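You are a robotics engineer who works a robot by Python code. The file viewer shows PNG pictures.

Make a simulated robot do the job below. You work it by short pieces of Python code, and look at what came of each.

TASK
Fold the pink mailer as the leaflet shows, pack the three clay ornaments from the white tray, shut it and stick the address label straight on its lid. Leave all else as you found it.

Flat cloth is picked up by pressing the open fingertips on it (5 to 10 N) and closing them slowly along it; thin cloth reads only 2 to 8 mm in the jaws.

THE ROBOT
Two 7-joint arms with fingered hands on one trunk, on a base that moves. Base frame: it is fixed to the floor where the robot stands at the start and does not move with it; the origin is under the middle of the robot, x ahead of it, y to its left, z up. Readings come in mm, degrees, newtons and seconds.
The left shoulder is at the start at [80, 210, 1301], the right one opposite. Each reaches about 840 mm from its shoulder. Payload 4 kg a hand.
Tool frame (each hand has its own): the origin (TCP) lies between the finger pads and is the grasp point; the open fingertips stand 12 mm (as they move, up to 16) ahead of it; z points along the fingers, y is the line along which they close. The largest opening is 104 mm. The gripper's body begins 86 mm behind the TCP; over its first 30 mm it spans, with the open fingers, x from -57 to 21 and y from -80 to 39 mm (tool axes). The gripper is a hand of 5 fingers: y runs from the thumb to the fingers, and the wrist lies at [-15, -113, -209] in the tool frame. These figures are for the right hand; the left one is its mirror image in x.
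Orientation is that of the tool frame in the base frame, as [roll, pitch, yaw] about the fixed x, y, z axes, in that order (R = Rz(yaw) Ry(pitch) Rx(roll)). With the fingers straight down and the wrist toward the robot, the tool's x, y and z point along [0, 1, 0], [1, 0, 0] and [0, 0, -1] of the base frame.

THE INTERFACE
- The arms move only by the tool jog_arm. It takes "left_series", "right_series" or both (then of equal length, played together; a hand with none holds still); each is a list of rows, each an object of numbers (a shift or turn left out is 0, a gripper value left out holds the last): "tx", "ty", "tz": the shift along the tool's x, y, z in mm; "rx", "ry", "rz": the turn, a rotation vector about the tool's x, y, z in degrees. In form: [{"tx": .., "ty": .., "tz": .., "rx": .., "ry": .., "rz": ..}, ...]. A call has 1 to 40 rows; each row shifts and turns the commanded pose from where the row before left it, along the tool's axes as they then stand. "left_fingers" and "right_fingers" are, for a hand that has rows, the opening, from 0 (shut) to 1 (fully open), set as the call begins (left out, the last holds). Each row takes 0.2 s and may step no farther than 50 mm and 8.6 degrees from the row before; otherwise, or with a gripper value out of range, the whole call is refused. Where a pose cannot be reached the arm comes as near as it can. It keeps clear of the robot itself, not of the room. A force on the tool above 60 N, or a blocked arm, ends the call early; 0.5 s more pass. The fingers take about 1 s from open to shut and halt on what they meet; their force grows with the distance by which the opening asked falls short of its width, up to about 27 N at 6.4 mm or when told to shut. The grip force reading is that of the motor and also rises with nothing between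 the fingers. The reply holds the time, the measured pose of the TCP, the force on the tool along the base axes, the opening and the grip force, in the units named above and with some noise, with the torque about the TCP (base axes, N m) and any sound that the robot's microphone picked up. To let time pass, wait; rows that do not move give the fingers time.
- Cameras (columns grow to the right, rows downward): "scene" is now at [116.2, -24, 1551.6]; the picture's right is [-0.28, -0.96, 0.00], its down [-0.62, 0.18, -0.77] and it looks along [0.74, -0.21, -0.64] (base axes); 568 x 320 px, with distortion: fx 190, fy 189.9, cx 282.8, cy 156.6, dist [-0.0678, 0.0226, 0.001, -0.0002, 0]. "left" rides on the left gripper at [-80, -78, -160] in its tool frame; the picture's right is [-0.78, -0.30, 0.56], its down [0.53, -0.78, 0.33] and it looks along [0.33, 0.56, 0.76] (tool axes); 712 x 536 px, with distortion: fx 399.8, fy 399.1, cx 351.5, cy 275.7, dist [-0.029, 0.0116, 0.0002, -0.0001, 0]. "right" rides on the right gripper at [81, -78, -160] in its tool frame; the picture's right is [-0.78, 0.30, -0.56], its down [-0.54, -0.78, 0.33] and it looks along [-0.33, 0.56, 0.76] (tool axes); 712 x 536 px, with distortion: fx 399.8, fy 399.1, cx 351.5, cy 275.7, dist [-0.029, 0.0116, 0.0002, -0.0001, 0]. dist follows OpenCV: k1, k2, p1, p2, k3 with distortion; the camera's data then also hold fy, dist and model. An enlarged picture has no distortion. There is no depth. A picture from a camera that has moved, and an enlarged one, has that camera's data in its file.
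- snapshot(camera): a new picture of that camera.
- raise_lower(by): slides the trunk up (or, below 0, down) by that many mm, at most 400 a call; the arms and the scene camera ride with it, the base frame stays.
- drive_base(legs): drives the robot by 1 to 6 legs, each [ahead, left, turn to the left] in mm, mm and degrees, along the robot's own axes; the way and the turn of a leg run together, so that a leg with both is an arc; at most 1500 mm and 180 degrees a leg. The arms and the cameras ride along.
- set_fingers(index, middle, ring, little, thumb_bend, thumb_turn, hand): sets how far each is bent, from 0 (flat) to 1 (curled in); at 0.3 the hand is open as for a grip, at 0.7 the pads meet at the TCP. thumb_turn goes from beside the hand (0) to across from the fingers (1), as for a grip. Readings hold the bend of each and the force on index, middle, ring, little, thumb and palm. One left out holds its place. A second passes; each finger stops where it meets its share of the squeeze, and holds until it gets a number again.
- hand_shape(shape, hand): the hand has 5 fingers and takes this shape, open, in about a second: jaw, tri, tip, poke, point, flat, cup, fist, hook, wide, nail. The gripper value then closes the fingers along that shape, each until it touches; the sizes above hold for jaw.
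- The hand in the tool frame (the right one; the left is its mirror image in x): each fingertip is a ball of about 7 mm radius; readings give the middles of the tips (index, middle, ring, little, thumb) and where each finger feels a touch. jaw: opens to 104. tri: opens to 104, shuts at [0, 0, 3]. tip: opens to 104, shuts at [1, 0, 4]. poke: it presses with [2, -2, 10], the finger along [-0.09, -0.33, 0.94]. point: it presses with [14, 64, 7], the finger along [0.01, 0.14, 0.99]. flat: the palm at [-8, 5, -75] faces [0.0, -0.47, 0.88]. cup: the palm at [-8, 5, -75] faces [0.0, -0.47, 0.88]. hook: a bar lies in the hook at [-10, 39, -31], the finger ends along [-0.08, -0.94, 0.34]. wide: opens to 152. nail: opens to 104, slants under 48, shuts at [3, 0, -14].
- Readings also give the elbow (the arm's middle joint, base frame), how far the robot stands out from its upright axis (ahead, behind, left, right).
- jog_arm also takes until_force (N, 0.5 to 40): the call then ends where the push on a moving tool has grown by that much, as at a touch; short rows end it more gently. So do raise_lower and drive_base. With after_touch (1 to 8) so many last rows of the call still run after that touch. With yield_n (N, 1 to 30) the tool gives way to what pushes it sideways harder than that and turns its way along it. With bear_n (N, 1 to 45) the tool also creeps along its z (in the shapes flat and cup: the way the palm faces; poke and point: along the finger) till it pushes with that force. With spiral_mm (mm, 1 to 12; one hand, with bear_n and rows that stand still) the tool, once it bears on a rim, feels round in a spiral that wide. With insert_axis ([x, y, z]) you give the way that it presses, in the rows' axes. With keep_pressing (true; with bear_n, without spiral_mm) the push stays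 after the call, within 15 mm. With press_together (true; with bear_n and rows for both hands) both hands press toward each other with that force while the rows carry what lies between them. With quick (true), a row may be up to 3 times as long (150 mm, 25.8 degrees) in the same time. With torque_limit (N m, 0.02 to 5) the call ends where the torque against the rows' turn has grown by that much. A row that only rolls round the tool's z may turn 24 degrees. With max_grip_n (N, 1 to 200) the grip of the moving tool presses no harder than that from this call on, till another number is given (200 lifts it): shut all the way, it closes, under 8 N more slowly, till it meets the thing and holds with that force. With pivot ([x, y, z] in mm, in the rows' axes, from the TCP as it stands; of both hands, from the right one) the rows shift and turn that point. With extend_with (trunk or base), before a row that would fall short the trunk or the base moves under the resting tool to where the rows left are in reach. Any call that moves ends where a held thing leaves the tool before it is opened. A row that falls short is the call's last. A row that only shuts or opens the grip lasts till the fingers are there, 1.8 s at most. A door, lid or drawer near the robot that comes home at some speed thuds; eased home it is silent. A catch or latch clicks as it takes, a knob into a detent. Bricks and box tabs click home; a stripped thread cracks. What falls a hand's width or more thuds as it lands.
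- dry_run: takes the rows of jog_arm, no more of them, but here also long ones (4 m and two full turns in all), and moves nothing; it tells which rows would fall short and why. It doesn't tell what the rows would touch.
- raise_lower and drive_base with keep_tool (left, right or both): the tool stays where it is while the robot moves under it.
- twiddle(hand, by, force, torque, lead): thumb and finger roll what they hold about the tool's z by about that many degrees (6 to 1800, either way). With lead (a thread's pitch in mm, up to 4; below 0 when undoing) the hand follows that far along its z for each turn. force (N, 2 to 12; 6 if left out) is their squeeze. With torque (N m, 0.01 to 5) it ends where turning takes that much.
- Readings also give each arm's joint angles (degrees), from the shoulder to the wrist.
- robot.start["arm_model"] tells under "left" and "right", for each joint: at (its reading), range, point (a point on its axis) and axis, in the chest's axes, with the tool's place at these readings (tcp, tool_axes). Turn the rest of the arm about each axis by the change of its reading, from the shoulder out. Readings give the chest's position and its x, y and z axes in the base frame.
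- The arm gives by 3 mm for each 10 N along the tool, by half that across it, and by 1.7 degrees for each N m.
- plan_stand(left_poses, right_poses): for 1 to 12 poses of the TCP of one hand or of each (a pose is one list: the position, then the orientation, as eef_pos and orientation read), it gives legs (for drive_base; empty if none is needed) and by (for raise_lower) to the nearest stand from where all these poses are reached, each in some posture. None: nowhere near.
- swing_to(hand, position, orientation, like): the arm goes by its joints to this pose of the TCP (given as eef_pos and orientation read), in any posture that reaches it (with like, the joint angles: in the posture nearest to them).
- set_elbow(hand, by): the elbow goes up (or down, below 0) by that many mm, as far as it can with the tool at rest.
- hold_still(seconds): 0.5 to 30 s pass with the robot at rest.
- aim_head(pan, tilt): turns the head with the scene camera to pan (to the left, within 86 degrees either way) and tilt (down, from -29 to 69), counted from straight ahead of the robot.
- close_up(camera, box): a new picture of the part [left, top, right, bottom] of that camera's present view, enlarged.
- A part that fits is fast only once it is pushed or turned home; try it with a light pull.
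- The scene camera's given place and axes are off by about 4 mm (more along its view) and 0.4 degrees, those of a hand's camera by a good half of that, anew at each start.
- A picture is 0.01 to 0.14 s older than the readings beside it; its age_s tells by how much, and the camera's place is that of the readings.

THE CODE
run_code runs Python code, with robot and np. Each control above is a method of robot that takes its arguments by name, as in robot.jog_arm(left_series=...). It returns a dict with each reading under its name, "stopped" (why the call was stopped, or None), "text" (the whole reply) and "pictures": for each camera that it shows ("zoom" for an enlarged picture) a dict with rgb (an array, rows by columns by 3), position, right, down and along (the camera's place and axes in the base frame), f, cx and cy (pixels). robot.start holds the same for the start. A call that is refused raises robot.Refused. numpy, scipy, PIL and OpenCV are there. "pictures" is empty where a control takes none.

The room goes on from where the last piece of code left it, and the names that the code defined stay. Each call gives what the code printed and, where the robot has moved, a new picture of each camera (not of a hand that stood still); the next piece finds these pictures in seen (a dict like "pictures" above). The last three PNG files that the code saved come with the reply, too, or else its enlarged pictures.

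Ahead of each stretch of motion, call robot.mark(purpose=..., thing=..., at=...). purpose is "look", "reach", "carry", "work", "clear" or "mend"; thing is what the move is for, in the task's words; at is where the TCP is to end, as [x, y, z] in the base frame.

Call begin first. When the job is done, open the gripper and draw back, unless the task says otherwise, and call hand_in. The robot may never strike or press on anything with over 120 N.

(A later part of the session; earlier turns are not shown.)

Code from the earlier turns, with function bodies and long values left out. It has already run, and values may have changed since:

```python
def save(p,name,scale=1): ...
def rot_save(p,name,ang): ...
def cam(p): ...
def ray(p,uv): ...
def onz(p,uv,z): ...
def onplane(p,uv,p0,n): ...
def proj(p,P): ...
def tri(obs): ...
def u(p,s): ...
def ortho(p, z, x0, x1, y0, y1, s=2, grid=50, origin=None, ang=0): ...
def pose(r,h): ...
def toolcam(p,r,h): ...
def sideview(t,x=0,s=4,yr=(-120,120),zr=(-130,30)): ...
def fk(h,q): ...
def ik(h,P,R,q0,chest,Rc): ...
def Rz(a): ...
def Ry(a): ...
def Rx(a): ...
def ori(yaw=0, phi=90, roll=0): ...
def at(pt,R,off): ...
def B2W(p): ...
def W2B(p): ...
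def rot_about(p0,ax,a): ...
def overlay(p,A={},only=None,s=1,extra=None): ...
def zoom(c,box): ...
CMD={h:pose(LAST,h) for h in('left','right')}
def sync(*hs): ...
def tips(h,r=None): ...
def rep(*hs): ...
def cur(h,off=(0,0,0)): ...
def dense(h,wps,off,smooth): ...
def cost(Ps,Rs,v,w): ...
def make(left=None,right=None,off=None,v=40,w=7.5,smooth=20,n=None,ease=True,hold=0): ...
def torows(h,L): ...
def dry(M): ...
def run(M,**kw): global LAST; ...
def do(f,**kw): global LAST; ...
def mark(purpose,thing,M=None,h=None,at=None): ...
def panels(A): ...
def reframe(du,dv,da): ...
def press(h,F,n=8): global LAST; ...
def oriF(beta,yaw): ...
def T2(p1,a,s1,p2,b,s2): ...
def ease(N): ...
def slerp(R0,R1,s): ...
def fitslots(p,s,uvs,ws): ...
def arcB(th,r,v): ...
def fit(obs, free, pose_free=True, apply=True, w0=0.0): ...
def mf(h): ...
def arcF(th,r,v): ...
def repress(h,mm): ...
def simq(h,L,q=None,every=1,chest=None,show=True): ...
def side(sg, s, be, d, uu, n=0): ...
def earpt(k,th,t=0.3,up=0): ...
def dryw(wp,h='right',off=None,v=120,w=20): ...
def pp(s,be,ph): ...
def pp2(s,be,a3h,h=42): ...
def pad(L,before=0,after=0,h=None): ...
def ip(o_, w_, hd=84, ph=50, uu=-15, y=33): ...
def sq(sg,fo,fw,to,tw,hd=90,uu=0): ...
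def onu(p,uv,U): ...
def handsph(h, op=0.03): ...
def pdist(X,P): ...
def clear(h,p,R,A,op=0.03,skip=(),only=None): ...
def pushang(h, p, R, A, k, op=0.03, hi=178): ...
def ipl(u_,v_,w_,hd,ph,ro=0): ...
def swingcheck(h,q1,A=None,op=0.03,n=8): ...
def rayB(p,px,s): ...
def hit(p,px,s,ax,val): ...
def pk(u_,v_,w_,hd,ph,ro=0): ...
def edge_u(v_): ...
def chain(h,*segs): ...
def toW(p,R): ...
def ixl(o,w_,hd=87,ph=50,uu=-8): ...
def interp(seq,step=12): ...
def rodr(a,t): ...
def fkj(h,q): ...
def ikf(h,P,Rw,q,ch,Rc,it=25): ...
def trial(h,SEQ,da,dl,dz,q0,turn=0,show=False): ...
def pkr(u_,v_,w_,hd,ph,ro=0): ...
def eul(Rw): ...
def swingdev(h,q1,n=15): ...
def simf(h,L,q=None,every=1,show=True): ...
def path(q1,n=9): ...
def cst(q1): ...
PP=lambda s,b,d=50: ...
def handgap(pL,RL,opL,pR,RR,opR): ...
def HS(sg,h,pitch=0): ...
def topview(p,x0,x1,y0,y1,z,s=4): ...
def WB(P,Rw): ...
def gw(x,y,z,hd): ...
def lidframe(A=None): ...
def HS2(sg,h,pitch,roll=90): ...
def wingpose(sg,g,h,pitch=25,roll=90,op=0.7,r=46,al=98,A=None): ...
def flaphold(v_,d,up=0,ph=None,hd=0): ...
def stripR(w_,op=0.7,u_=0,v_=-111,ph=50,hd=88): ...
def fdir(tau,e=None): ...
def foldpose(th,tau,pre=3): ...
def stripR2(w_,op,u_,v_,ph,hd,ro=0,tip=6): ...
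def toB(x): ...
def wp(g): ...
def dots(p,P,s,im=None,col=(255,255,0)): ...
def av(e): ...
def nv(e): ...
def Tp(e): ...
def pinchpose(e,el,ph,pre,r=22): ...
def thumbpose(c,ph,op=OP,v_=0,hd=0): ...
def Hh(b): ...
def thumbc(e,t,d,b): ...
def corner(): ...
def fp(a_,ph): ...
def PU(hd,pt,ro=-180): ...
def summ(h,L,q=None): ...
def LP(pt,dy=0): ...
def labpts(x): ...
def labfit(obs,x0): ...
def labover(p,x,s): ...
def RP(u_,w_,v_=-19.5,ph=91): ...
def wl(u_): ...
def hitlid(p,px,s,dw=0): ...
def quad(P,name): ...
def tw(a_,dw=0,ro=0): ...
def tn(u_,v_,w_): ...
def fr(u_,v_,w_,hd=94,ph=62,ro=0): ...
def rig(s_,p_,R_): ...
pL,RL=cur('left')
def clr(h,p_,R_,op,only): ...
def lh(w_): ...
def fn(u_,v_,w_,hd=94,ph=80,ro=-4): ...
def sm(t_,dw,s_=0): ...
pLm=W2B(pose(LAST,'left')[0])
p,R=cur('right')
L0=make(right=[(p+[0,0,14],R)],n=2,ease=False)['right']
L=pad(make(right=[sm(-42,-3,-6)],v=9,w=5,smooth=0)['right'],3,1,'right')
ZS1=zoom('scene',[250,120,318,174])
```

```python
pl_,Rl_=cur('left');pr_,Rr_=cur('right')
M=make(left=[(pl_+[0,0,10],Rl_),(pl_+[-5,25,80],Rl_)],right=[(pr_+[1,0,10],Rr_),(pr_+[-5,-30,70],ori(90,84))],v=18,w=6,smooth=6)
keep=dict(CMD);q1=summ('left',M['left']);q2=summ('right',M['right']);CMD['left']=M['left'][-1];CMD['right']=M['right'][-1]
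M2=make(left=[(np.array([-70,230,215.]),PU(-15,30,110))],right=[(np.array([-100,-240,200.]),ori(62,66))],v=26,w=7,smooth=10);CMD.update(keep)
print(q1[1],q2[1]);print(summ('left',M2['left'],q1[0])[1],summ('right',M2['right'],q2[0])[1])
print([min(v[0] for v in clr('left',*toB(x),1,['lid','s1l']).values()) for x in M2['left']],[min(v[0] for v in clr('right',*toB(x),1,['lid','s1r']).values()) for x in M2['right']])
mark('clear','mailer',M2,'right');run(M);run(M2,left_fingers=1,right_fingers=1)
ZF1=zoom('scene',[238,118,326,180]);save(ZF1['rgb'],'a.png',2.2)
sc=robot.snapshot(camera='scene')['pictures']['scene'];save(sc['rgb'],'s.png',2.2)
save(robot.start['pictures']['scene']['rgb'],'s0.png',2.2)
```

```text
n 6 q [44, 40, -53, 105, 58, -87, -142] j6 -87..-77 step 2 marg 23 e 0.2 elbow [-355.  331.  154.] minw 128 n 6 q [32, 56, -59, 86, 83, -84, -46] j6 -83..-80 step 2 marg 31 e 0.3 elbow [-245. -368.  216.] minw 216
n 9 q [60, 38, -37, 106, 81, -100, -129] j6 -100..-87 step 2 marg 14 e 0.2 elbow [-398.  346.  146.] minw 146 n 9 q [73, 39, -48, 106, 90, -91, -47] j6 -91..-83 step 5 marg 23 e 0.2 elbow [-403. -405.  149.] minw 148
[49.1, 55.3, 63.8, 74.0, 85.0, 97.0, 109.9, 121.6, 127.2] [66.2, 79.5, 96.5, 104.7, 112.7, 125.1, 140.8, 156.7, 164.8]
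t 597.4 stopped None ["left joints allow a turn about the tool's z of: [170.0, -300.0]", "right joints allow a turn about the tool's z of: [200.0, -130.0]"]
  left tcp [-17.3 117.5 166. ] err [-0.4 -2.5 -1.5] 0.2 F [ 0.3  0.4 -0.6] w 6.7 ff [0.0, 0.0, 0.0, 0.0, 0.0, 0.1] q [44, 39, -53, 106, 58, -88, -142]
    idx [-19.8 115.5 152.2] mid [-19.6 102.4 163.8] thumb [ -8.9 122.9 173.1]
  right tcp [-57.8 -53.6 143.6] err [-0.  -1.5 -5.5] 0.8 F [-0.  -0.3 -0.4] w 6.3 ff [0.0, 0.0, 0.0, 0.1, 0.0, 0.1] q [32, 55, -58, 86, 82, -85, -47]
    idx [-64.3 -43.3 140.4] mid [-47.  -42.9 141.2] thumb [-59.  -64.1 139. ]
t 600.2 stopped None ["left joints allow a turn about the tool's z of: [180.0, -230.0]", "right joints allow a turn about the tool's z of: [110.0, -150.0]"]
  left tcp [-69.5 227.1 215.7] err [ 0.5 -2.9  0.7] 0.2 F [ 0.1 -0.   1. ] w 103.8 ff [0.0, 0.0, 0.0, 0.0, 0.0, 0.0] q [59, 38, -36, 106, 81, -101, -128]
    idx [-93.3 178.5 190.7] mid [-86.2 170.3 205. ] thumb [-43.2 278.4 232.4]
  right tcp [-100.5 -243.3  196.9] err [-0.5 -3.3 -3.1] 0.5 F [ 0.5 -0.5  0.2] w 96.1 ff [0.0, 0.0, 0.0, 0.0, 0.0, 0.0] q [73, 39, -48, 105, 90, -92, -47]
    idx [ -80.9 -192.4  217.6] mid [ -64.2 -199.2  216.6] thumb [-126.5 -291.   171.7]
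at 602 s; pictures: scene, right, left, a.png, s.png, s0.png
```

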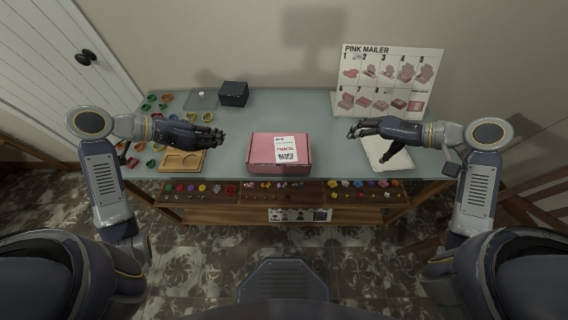

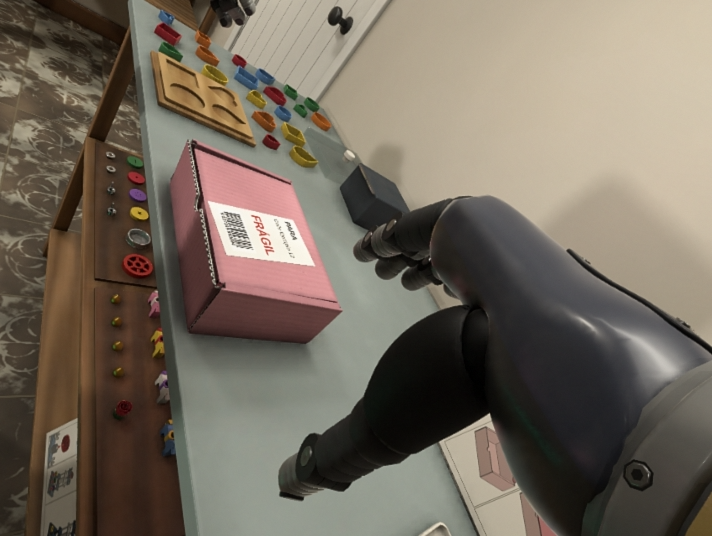

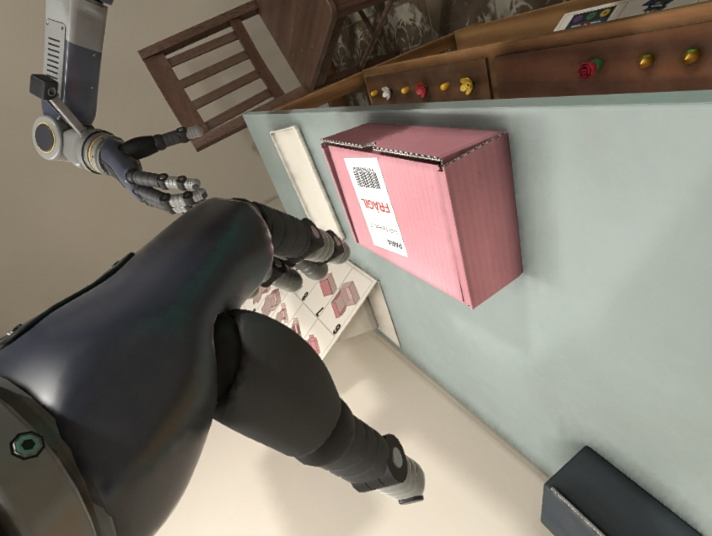

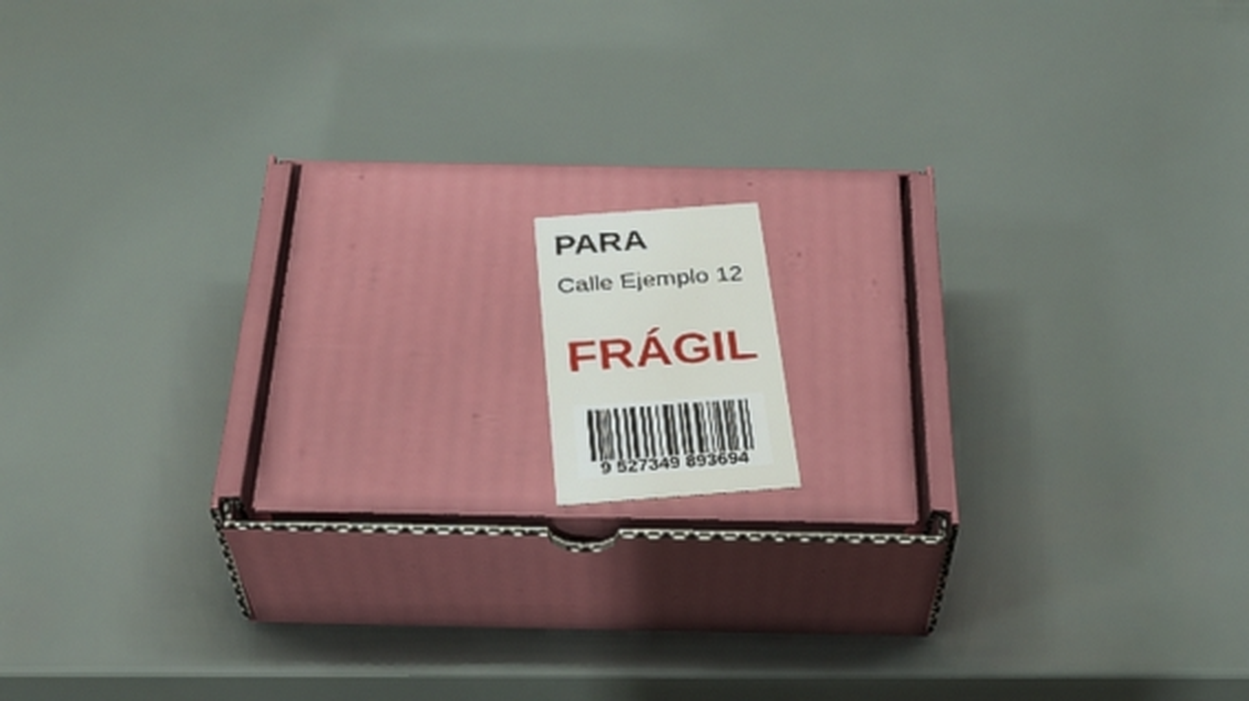

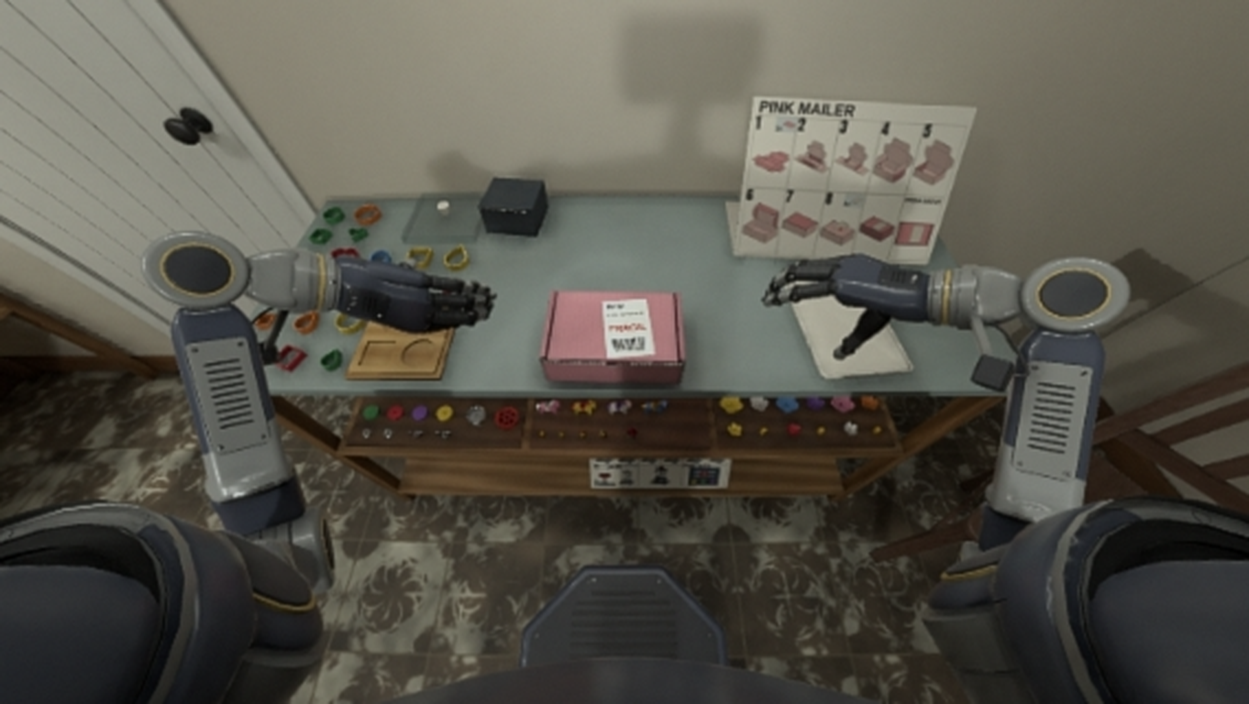

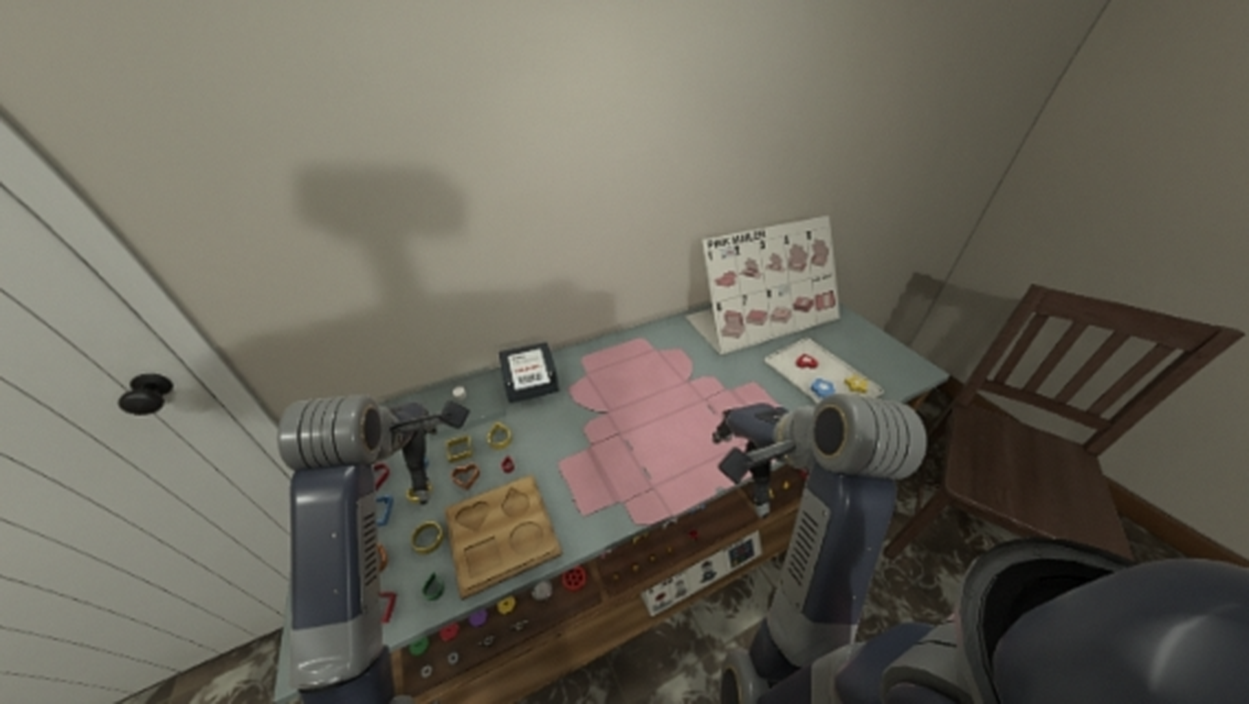

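```python
z0=zoom('right',[150,120,370,360]);do('hold_still',seconds=8);z1=zoom('right',[150,120,370,360])
save(np.hstack([z0['rgb'][:,90:620],z1['rgb'][:,90:620]]),'a.png',1.25)
Pl=np.array([hitlid(ZF1,c,2.2) for c in [(253,509),(918,523),(899,173),(302,165)]]);quad(Pl,'lid')
Pb=np.array([hitlid(ZF1,c,2.2,.6) for c in [(557,504),(801,487),(757,202),(534,218)]]);quad(Pb,'label')
sc=robot.snapshot(camera='scene')['pictures']['scene']
t0=topview(robot.start['pictures']['scene'],350,1020,-950,500,823,0.9);t1=topview(sc,350,1020,-950,500,823,0.9)
save(np.vstack([np.asarray(t0),np.asarray(t1)]),'t.png')
```

```text
lid [[-78.8, 112.0, 66.7], [-74.7, -93.2, 66.9], [64.3, -90.4, 72.1], [58.9, 114.7, 71.9]] c [-7.6 10.8 69.4] ang 1.14 1.33 [np.float64(205.2), np.float64(139.2), np.float64(205.1), np.float64(137.8)]
label [[-73.2, 18.2, 67.5], [-63.7, -57.2, 67.9], [48.9, -41.9, 72.2], [38.7, 33.2, 71.8]] c [-12.3 -11.9  69.8] ang 7.69 7.47 [np.float64(75.9), np.float64(113.8), np.float64(75.8), np.float64(113.0)]
at 614 s; pictures: scene, a.png, t.png
```

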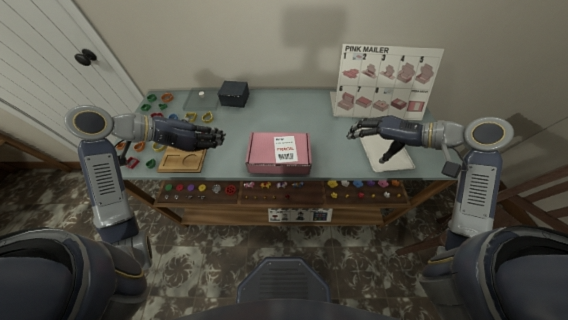

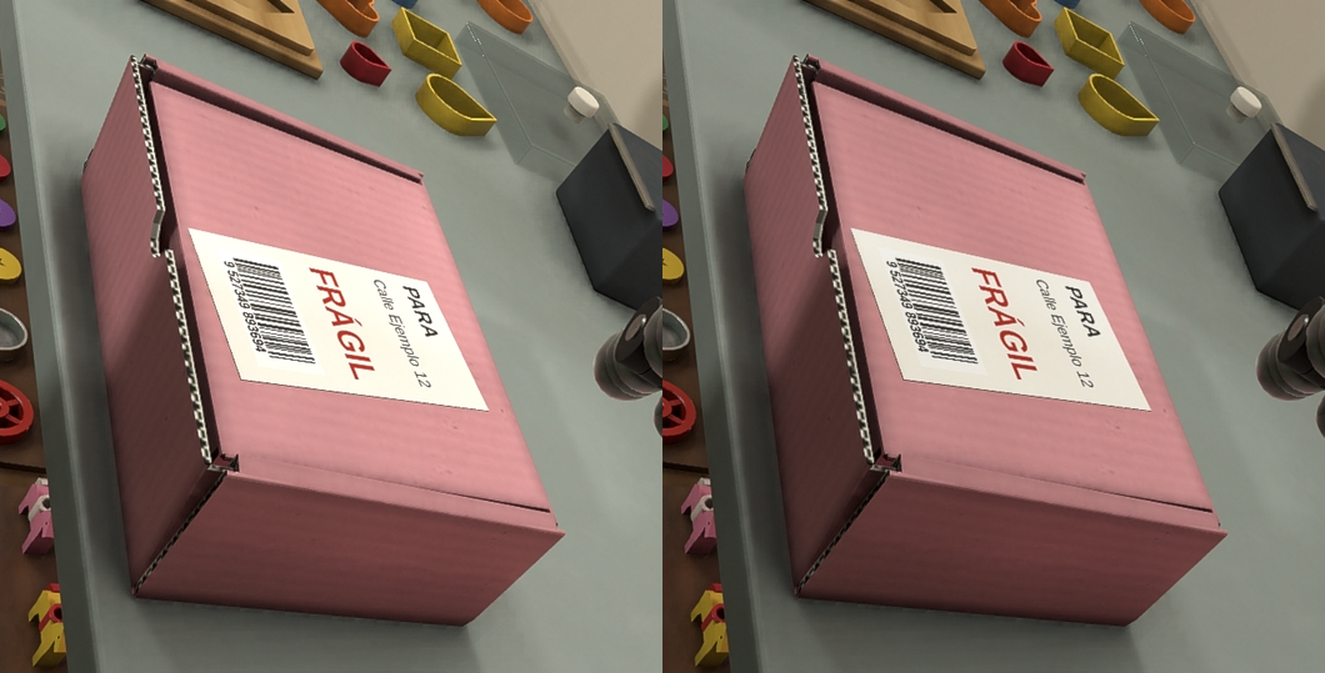

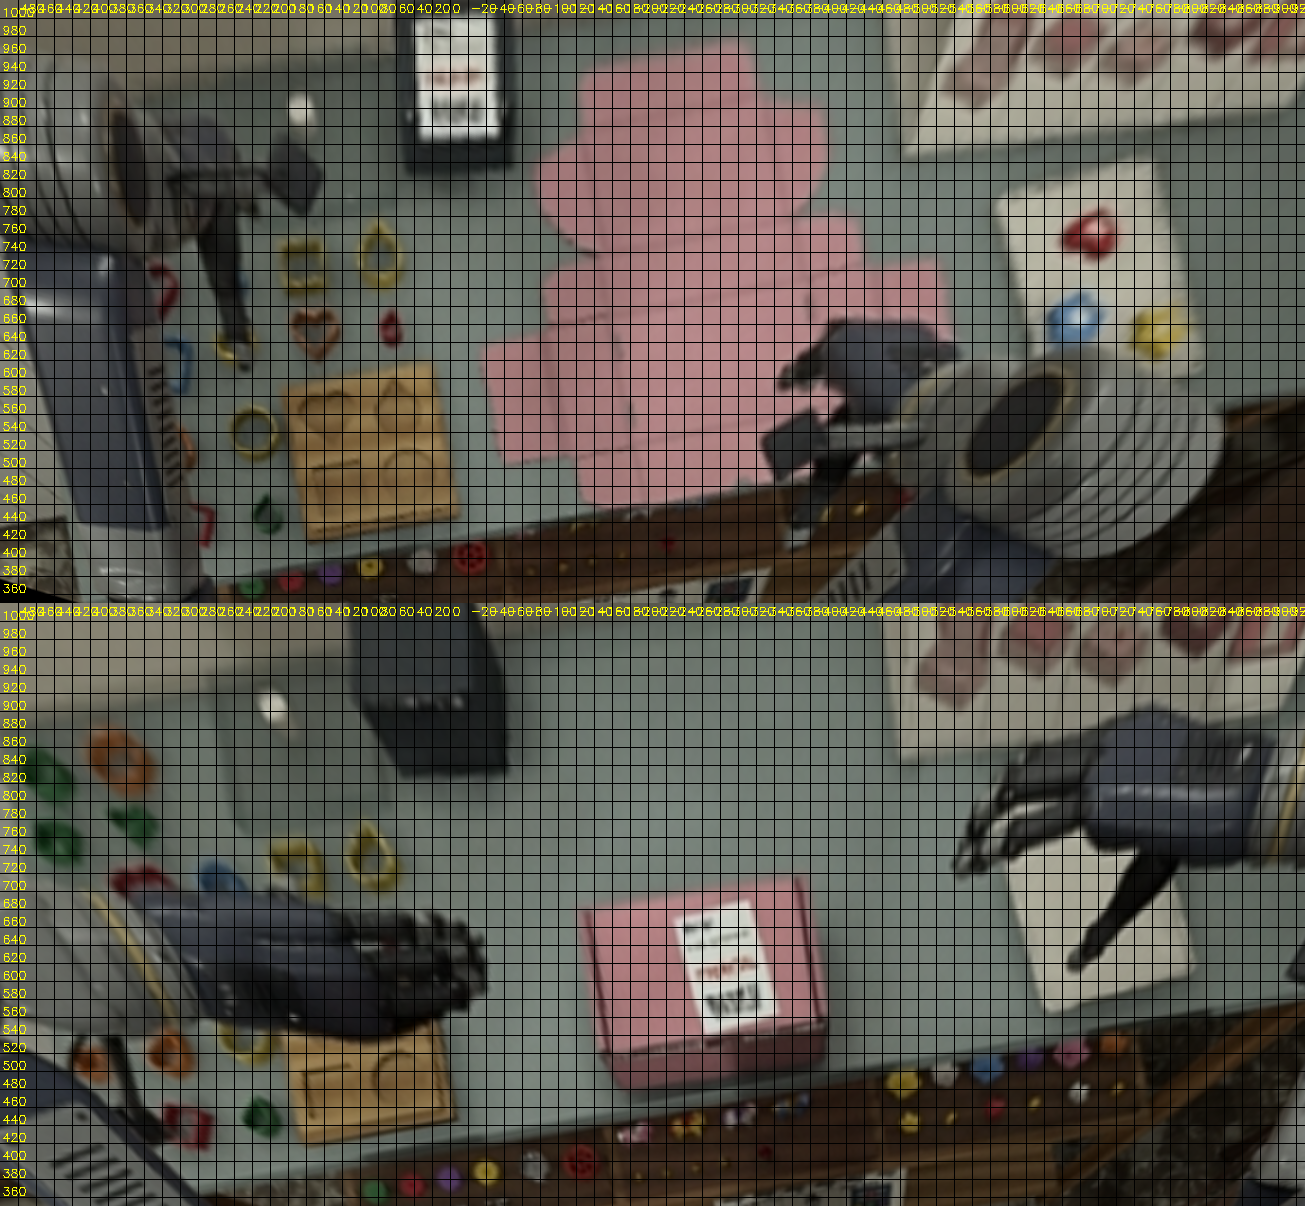

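Request:
hand_in()

```text
Handed in.
```

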